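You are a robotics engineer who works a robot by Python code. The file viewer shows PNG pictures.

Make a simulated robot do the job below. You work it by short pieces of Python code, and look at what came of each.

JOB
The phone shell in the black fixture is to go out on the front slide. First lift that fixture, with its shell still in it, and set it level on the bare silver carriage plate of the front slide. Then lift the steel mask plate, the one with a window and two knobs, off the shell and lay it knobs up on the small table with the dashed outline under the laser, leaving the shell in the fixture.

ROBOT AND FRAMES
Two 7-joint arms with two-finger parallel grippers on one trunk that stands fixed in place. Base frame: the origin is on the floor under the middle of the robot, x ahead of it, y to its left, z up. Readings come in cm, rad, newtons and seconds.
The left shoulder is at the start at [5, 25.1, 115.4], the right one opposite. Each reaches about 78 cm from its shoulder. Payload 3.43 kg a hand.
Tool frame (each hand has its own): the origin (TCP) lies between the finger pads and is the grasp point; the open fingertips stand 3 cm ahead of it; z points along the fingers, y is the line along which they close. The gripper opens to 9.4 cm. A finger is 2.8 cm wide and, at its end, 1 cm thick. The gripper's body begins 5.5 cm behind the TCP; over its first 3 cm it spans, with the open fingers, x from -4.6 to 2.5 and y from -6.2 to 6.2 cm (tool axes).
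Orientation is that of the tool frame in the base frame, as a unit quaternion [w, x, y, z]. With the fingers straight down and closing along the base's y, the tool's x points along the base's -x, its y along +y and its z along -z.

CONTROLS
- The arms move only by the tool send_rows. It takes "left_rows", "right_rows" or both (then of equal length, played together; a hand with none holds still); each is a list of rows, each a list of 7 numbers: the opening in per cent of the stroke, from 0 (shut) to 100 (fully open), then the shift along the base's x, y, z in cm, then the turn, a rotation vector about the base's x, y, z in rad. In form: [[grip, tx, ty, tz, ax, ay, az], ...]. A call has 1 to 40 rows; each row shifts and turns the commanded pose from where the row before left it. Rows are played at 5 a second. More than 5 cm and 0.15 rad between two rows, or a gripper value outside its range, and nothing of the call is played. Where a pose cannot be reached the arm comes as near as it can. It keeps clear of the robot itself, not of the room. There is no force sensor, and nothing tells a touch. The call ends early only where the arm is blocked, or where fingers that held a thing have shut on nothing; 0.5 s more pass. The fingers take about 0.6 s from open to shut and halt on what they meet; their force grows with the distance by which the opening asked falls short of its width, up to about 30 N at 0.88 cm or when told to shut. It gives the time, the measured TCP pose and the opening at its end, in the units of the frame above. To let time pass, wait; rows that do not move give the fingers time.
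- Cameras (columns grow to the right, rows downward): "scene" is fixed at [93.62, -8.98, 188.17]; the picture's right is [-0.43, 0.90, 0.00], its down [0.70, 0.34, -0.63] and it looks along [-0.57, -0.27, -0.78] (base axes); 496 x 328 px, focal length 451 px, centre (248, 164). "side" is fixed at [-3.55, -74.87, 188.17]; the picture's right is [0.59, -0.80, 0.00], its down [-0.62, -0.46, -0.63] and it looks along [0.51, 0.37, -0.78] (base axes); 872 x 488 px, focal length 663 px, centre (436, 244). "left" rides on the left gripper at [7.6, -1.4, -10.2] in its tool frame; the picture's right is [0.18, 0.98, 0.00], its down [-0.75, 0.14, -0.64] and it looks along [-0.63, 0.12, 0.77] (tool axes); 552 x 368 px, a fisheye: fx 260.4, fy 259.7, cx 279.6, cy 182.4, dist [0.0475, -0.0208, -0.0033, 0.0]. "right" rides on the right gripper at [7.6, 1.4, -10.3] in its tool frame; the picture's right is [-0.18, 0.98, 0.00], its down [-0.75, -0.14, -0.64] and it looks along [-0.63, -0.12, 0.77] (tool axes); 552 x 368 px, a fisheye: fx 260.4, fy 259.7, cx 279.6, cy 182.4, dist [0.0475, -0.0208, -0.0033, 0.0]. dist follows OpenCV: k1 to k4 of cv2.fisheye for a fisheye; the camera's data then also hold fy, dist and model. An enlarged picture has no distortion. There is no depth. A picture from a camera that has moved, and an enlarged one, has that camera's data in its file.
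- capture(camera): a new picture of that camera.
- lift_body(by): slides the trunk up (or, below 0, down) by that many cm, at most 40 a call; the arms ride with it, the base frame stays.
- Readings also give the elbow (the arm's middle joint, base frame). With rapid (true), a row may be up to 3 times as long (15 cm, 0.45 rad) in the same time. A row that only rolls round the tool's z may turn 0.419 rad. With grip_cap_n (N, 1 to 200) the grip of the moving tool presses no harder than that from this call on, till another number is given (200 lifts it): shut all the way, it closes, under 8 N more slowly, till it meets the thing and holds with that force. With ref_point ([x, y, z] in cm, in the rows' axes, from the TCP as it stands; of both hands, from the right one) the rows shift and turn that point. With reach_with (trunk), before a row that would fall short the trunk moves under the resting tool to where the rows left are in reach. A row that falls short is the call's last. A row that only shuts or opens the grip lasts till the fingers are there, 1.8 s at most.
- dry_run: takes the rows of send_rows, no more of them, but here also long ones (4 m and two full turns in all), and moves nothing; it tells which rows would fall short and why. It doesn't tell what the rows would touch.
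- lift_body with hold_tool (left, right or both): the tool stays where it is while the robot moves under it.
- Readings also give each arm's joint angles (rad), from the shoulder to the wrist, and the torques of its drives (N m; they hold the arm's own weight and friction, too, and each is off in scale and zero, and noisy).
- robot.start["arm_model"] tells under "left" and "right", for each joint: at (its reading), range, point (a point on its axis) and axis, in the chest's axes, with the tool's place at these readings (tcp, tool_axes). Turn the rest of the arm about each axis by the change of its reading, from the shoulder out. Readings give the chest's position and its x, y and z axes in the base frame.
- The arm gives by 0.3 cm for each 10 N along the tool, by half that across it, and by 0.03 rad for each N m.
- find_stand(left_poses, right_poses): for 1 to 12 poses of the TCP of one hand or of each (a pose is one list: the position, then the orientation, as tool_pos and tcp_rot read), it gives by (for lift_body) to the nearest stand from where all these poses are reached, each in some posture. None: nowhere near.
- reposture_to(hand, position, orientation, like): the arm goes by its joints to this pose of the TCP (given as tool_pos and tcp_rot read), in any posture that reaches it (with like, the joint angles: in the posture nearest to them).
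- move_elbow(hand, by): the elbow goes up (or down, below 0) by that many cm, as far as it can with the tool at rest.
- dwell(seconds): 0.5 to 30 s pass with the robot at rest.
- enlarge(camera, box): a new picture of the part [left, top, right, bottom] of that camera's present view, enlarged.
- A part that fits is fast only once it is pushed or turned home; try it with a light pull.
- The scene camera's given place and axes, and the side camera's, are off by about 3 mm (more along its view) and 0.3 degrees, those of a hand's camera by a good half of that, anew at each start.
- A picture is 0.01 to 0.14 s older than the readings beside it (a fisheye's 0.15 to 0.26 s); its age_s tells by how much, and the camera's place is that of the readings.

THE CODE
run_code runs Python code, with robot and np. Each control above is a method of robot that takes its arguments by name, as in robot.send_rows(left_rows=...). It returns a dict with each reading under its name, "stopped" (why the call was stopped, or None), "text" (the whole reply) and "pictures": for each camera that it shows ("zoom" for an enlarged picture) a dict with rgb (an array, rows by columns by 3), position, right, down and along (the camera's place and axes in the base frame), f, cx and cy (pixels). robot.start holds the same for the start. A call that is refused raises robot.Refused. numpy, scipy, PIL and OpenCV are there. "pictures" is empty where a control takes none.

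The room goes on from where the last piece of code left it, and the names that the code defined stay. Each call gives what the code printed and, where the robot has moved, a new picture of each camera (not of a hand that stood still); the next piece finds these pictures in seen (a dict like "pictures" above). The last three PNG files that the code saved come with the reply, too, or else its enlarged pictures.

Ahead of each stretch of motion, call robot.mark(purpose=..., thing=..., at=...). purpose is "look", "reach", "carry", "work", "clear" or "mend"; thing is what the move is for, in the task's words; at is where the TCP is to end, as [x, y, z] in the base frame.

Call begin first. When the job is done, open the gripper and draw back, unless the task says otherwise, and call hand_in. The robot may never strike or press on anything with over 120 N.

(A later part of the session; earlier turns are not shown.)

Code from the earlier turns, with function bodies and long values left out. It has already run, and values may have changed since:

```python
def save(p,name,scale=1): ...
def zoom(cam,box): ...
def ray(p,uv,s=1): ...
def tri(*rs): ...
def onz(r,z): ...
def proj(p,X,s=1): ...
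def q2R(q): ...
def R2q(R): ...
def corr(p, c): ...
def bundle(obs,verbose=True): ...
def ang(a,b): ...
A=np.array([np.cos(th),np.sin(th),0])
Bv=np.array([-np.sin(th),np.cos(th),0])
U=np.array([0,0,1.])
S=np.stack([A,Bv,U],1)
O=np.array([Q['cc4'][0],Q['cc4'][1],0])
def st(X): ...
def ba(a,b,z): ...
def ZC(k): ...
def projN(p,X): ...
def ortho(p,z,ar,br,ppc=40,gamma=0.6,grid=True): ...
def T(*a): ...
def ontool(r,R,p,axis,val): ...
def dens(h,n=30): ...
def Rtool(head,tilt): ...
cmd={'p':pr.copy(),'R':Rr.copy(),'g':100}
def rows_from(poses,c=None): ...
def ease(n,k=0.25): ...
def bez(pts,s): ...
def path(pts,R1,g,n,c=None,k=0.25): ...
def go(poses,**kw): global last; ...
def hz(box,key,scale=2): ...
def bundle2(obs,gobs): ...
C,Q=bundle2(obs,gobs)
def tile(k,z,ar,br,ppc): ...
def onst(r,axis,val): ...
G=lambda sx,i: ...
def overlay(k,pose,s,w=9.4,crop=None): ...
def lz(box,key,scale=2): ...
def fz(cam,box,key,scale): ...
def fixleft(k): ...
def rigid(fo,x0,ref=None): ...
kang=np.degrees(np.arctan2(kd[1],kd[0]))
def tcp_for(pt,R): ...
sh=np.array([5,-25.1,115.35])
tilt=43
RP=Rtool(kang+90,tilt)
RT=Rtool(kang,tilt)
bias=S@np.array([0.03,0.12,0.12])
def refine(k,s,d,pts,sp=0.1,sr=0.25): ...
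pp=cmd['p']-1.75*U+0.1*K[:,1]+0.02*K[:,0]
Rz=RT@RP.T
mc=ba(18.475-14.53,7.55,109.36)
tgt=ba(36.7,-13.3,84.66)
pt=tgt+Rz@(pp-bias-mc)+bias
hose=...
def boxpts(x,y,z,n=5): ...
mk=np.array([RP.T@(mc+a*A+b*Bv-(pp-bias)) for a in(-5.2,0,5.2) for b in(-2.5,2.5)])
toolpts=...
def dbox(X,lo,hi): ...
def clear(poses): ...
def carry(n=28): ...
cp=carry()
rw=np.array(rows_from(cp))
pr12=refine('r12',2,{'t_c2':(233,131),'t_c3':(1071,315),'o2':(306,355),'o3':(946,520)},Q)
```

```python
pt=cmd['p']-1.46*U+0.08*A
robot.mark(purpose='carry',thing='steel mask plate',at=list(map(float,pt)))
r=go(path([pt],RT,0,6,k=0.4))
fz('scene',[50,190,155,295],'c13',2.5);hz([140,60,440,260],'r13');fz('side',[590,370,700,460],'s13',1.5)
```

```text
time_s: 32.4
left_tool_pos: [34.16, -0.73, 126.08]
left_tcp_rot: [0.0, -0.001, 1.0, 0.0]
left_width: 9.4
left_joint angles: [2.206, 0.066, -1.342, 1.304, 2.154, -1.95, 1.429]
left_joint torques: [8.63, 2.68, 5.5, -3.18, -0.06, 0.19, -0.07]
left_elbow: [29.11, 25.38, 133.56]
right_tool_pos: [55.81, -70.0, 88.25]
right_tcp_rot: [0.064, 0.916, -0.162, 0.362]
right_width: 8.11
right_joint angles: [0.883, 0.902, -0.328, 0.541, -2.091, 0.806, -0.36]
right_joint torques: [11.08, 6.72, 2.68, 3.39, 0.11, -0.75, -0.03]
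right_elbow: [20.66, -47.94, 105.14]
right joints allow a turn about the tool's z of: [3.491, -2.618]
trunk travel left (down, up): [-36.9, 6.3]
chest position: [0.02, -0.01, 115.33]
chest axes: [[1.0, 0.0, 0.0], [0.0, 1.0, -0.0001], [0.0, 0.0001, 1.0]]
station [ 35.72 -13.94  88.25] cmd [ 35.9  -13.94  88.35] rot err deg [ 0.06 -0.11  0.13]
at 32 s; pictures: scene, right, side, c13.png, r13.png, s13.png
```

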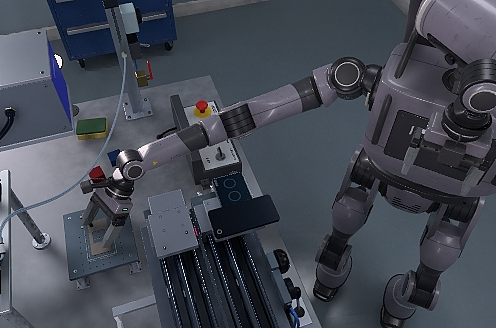

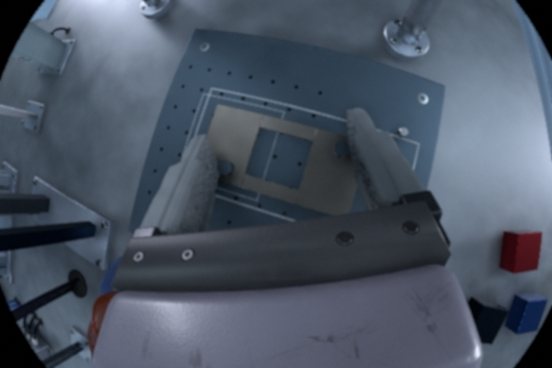

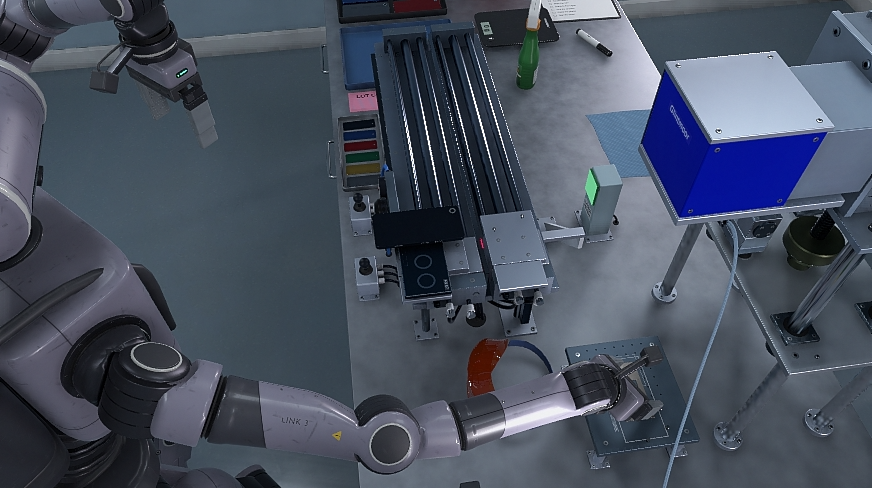

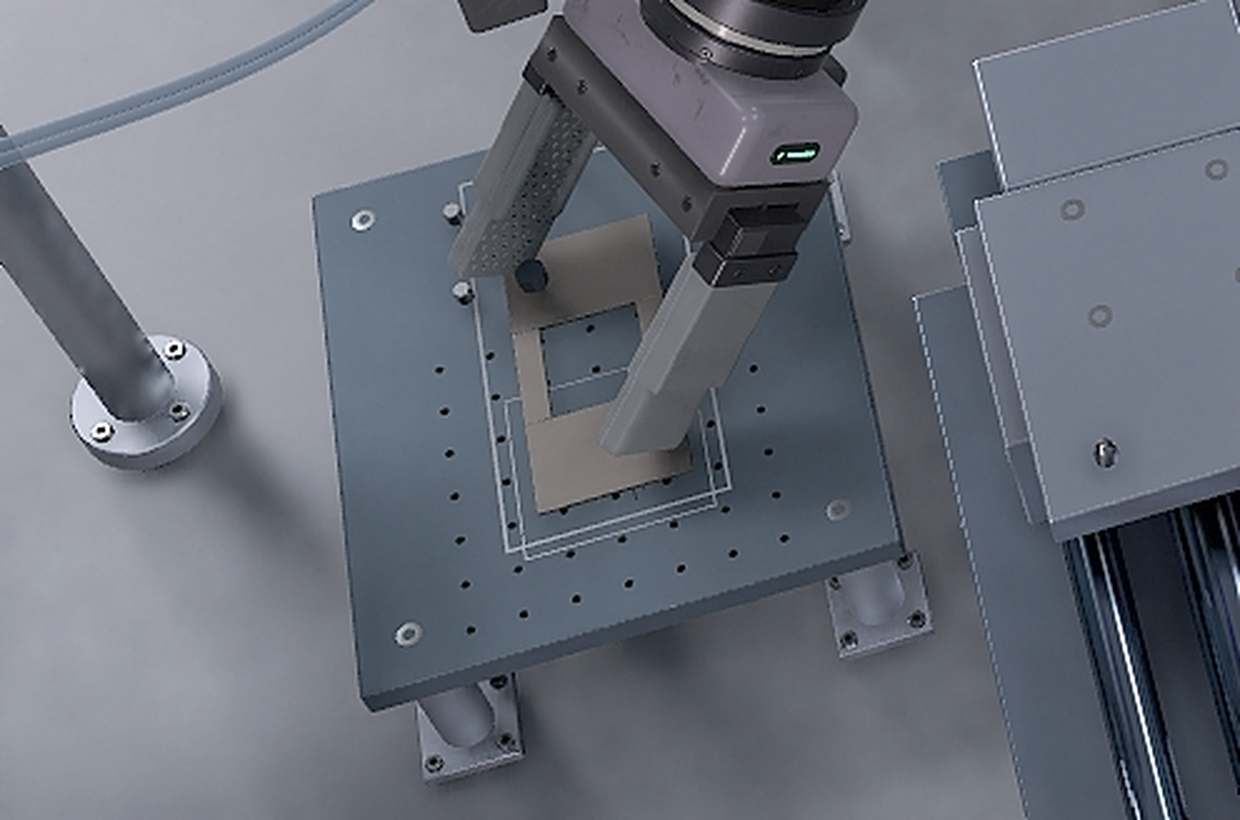

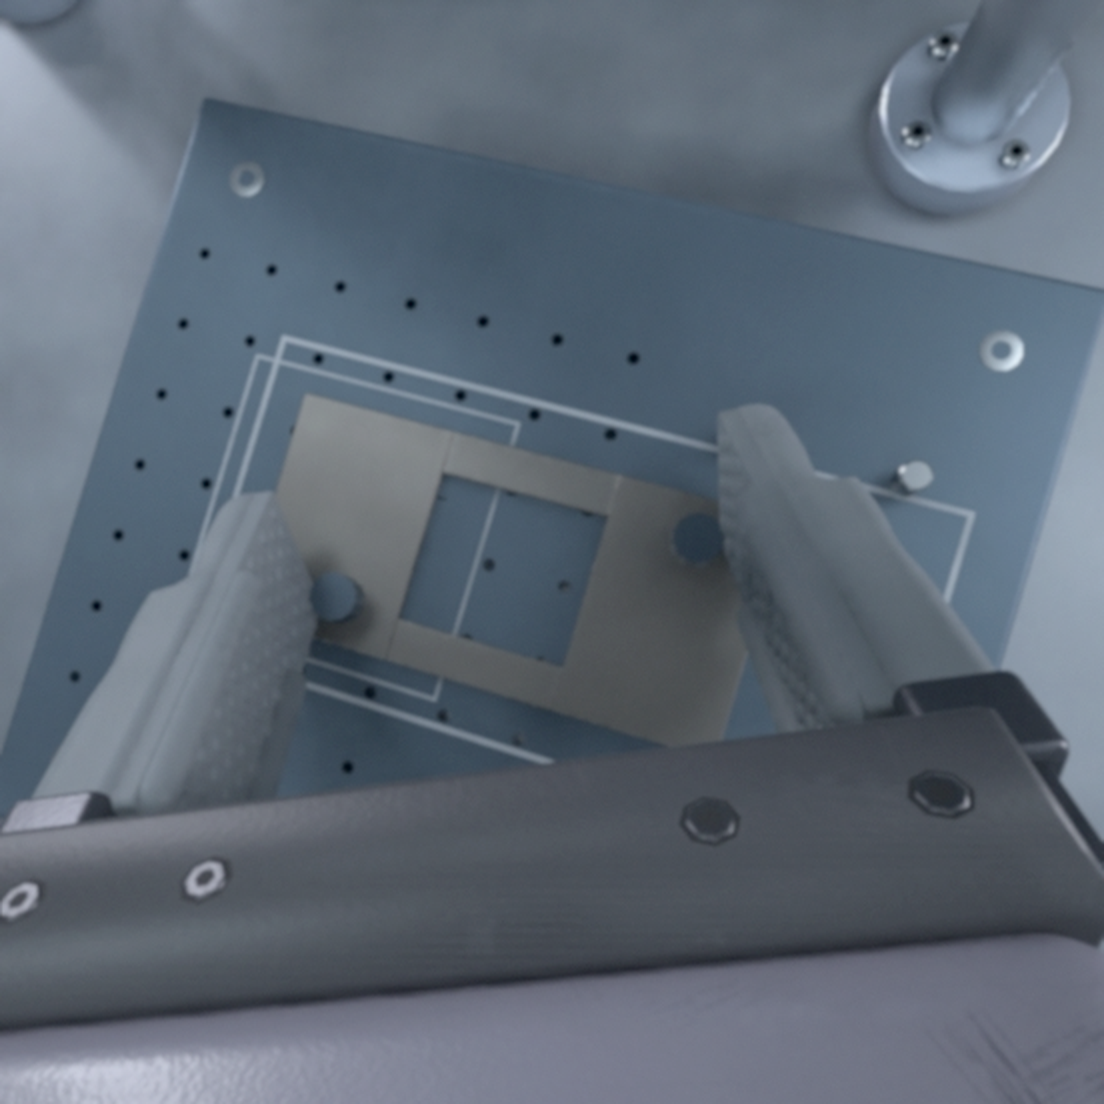

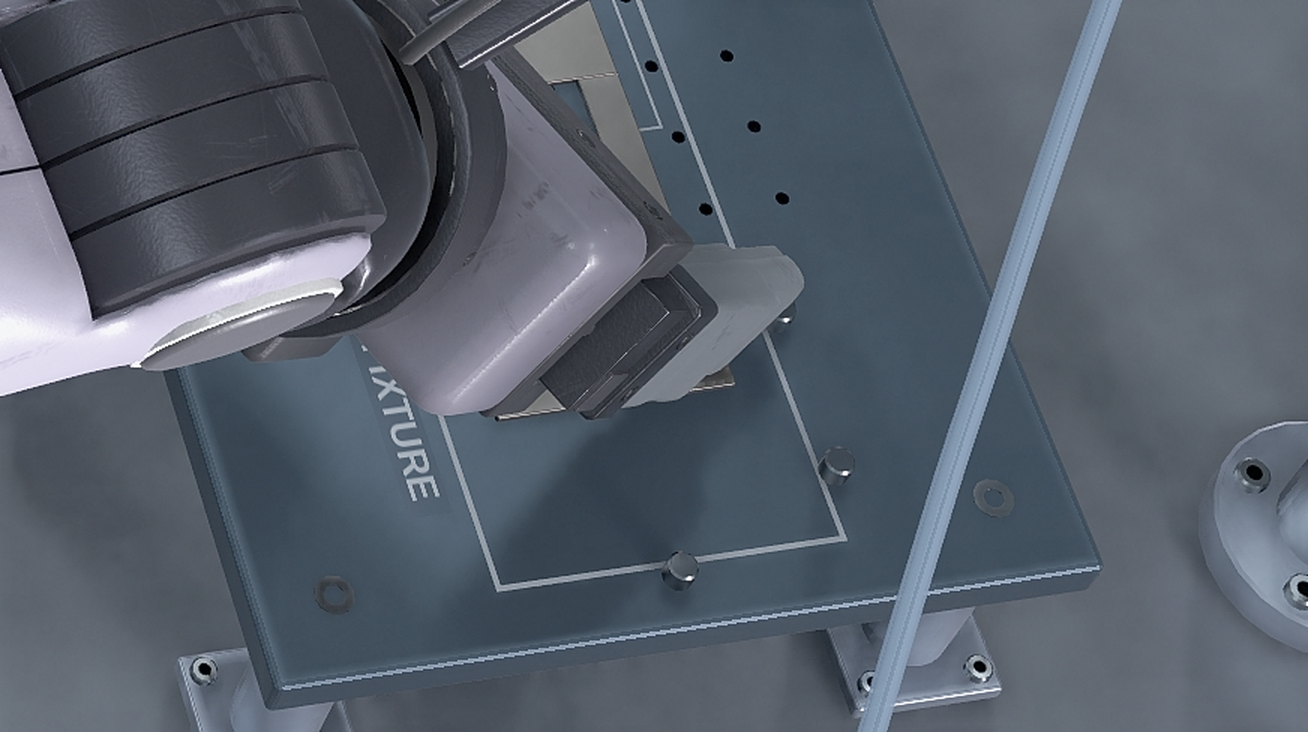

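```python
h=T(('s13',1.5,(497,416)),('c13',2.5,(646,214)));print('mask corner',h)
assert h[0][2]<85.05
end=ba(24,-18.5,103)
c1={'p':cmd['p'],'R':RT,'g':100}
back=path([pt+4*U-1.0*A-0.45*Bv,end],RT,100,11,c=c1,k=0.35)
clear(back)
robot.mark(purpose='clear',thing='steel mask plate',at=list(map(float,end)))
r=go([(cmd['p'],RT,100)]+back)
fz('side',[550,325,720,475],'s14',1.5);fz('side',[365,195,490,312],'s15',1.5);fz('scene',[55,165,290,295],'c15',2.5)
```

```text
mask corner (array([ 34.38, -18.62,  84.9 ]), [0.05, 0.05])
[ 35.86 -13.96  88.5 ] wrist [ 24.11 -19.41 102.39] slide 4.7 hose 4.1 laser 18.7 reach 57.6
[ 35.7  -14.02  88.96] wrist [ 23.95 -19.48 102.86] slide 4.7 hose 4.1 laser 18.3 reach 57.3
[ 35.31 -14.18  89.83] wrist [ 23.56 -19.64 103.73] slide 4.7 hose 4.2 laser 17.7 reach 56.7
[ 34.49 -14.51  91.23] wrist [ 22.73 -19.97 105.13] slide 4.6 hose 4.7 laser 16.8 reach 55.7
[ 33.21 -15.    93.02] wrist [ 21.46 -20.46 106.92] slide 4.5 hose 4.6 laser 15.9 reach 54.1
[ 31.55 -15.64  95.07] wrist [ 19.79 -21.1  108.96] slide 4.4 hose 4.6 laser 14.6 reach 52.2
[ 29.5  -16.42  97.37] wrist [ 17.74 -21.88 111.27] slide 4.4 hose 5.4 laser 12.5 reach 50.0
[ 27.3  -17.25  99.7 ] wrist [ 15.54 -22.71 113.59] slide 4.3 hose 7.7 laser 11.0 reach 47.7
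[ 25.53 -17.92 101.49] wrist [ 13.78 -23.38 115.38] slide 4.2 hose 9.8 laser 10.4 reach 46.0
[ 24.39 -18.35 102.62] wrist [ 12.64 -23.81 116.51] slide 4.6 hose 11.2 laser 10.4 reach 45.0
[ 24.  -18.5 103. ] wrist [ 12.25 -23.96 116.9 ] slide 4.7 hose 11.7 laser 10.4 reach 44.6
time_s: 35.6
left_tool_pos: [34.16, -0.75, 126.07]
left_tcp_rot: [0.0, -0.001, 1.0, 0.0]
left_width: 9.4
left_joint angles: [2.204, 0.066, -1.342, 1.304, 2.154, -1.95, 1.429]
left_joint torques: [8.92, 3.23, 5.69, -3.14, -0.02, 0.11, -0.02]
left_elbow: [28.46, 25.13, 133.44]
right_tool_pos: [44.05, -64.84, 103.03]
right_tcp_rot: [0.063, 0.916, -0.164, 0.36]
right_width: 9.38
right_joint angles: [-0.194, 1.288, 0.557, 1.559, -2.004, 1.171, 0.188]
right_joint torques: [5.81, 11.16, 6.44, 1.55, -0.09, -0.7, -0.04]
right_elbow: [5.26, -53.88, 107.69]
right joints allow a turn about the tool's z of: [3.316, -3.142]
trunk travel left (down, up): [-36.9, 6.3]
chest position: [0.02, -0.02, 115.33]
chest axes: [[1.0, 0.0, 0.0], [0.0, 1.0, 0.0], [0.0, 0.0, 1.0]]
station [ 23.76 -18.63 103.03] cmd [ 24.  -18.5 103. ] rot err deg [ 0.09  0.17 -0.05]
at 36 s; pictures: scene, right, side, s14.png, s15.png, c15.png
```

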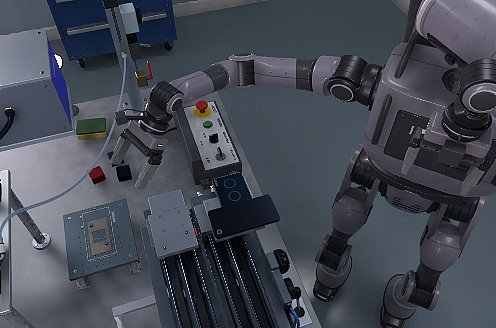

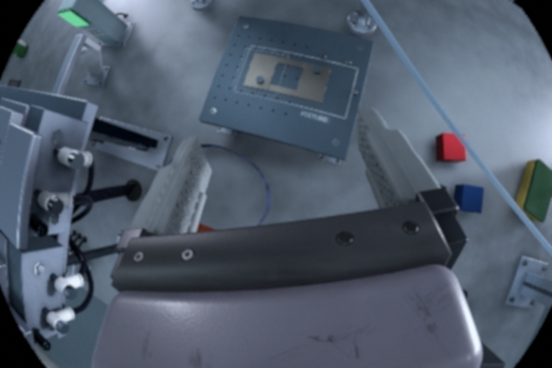

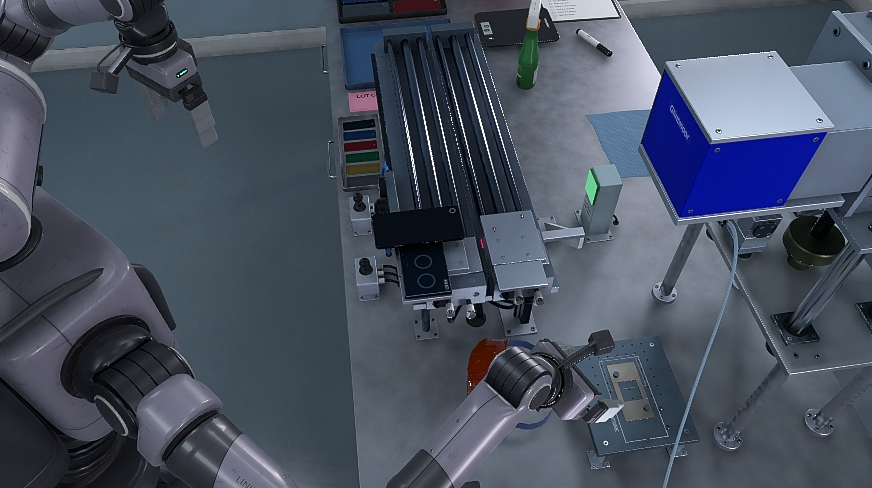

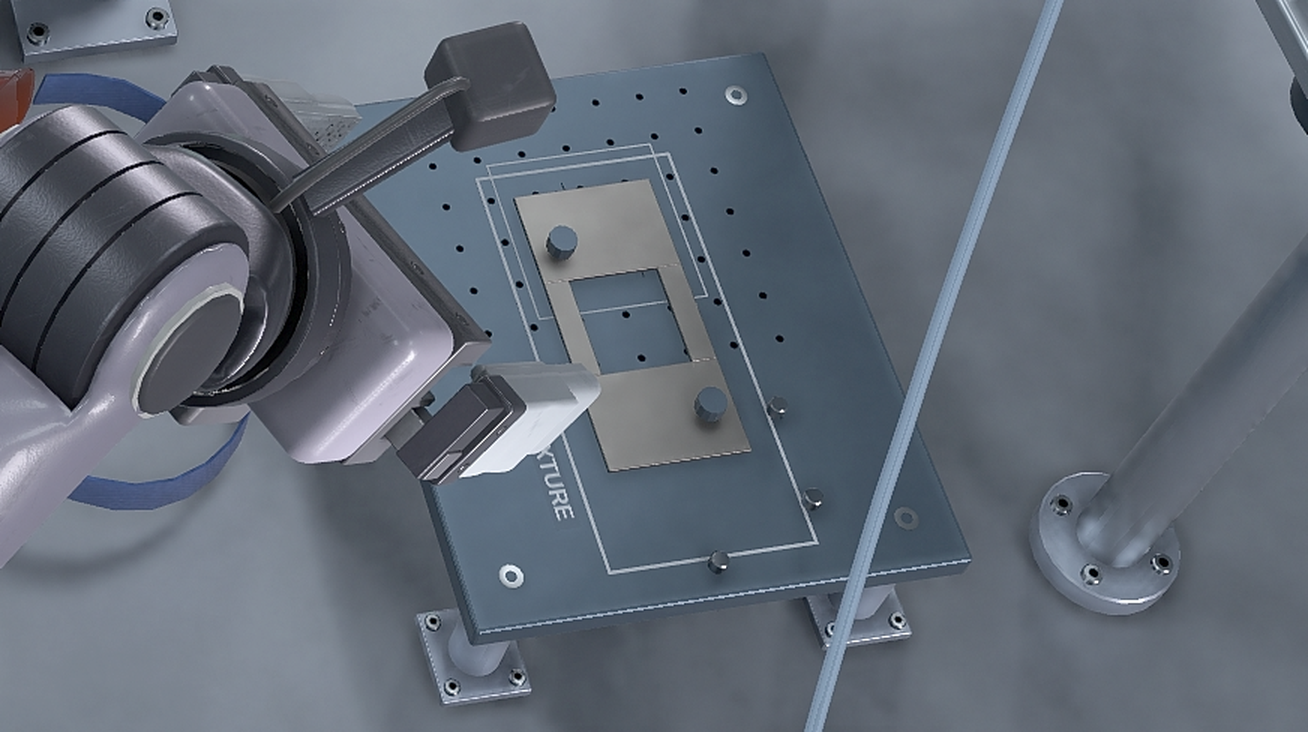

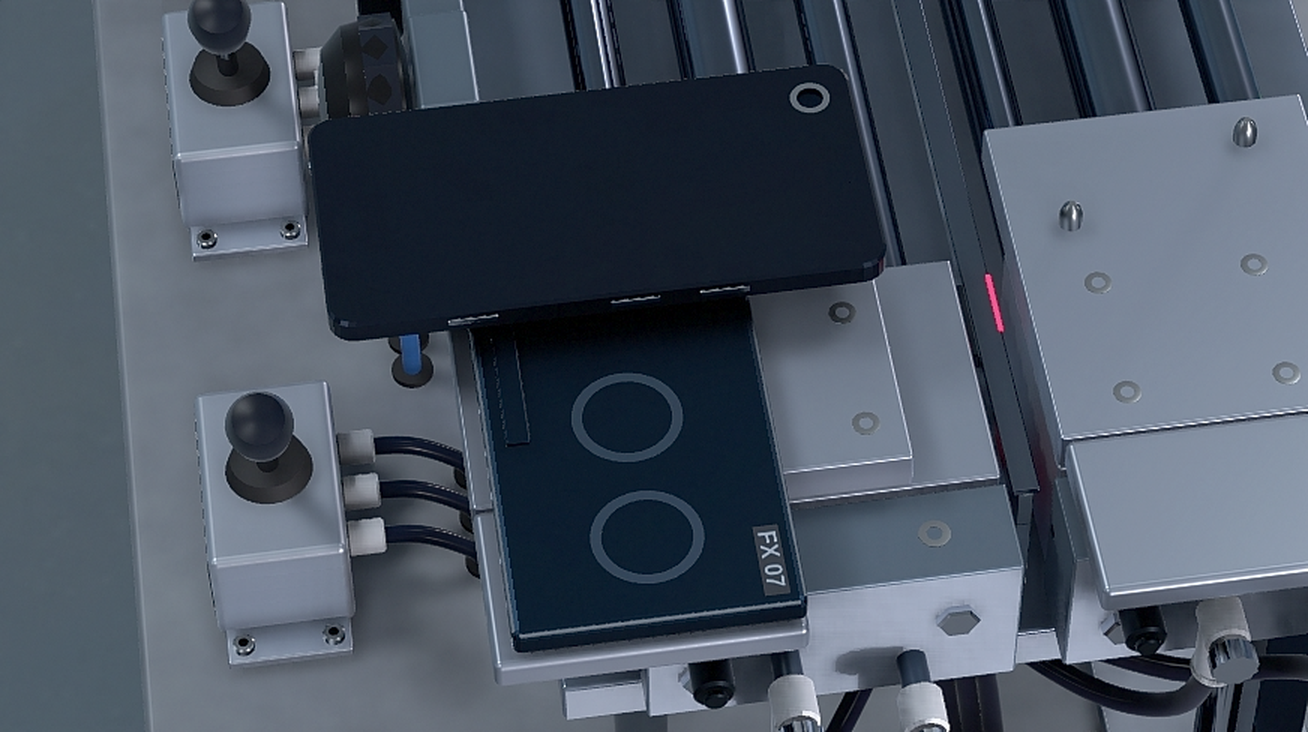

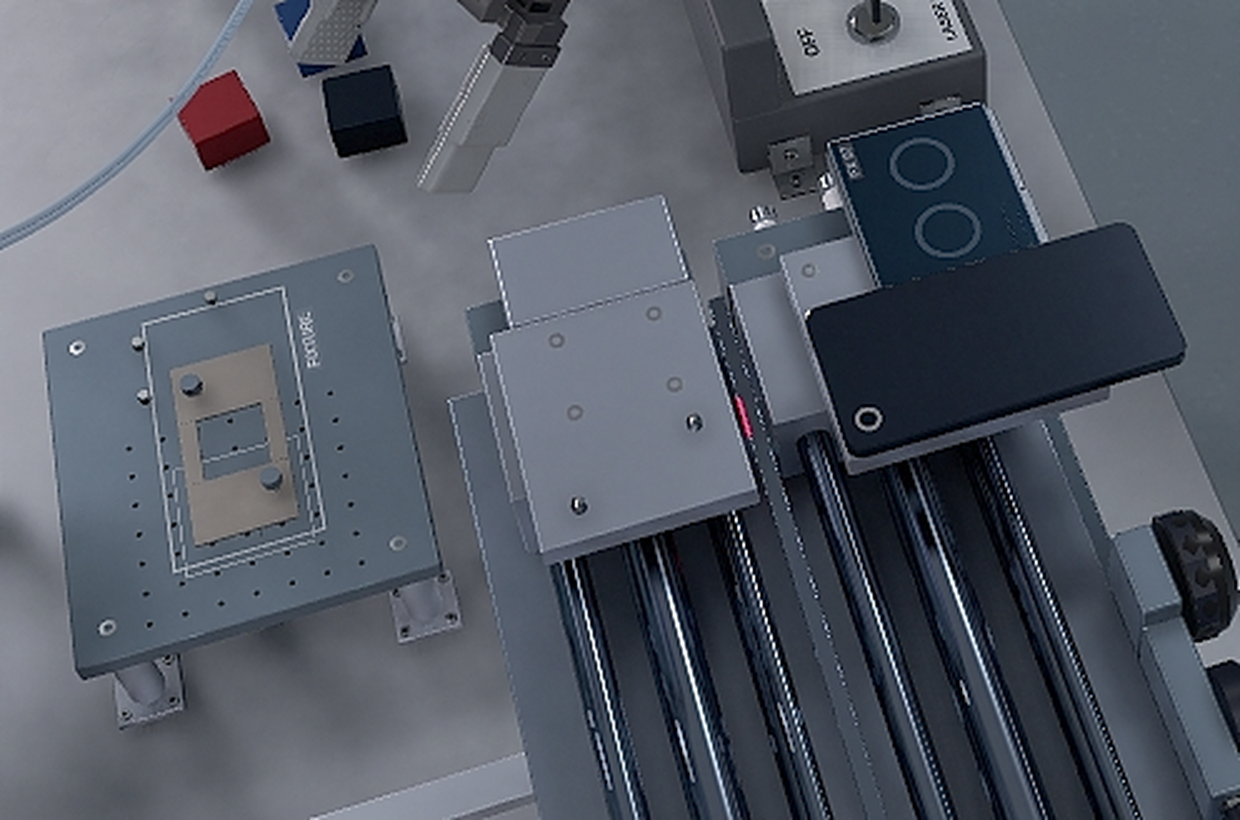

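```python
for n,a,b in [('camring',(809,98),(867,419)),('ring1',(627,417),(947,230)),('ring2',(647,537),(922,164))]:
    print(n,T(('s15',1.5,a),('c15',2.5,b))[0]-st(Q[n]))
for a,b in [((516,198),(297,516)),((649,180),(196,543)),((750,450),(171,369)),((610,469),(269,344))]: print('mask',T(('s14',1.5,a),('c15',2.5,b)))
```

```text
camring [-14.52  -0.03  -0.01]
ring1 [-14.52  -0.01   0.04]
ring2 [-14.53   0.    -0.02]
mask (array([34.41, -8.28, 84.87]), [0.04, 0.04])
mask (array([39.23, -8.34, 84.97]), [0.01, 0.01])
mask (array([ 39.28, -18.67,  84.94]), [0.02, 0.02])
mask (array([ 34.4 , -18.61,  84.9 ]), [0.02, 0.02])
at 36 s; pictures: none, as the robot has not moved
```

Request:
hand_in()

```text
Handed in.
```

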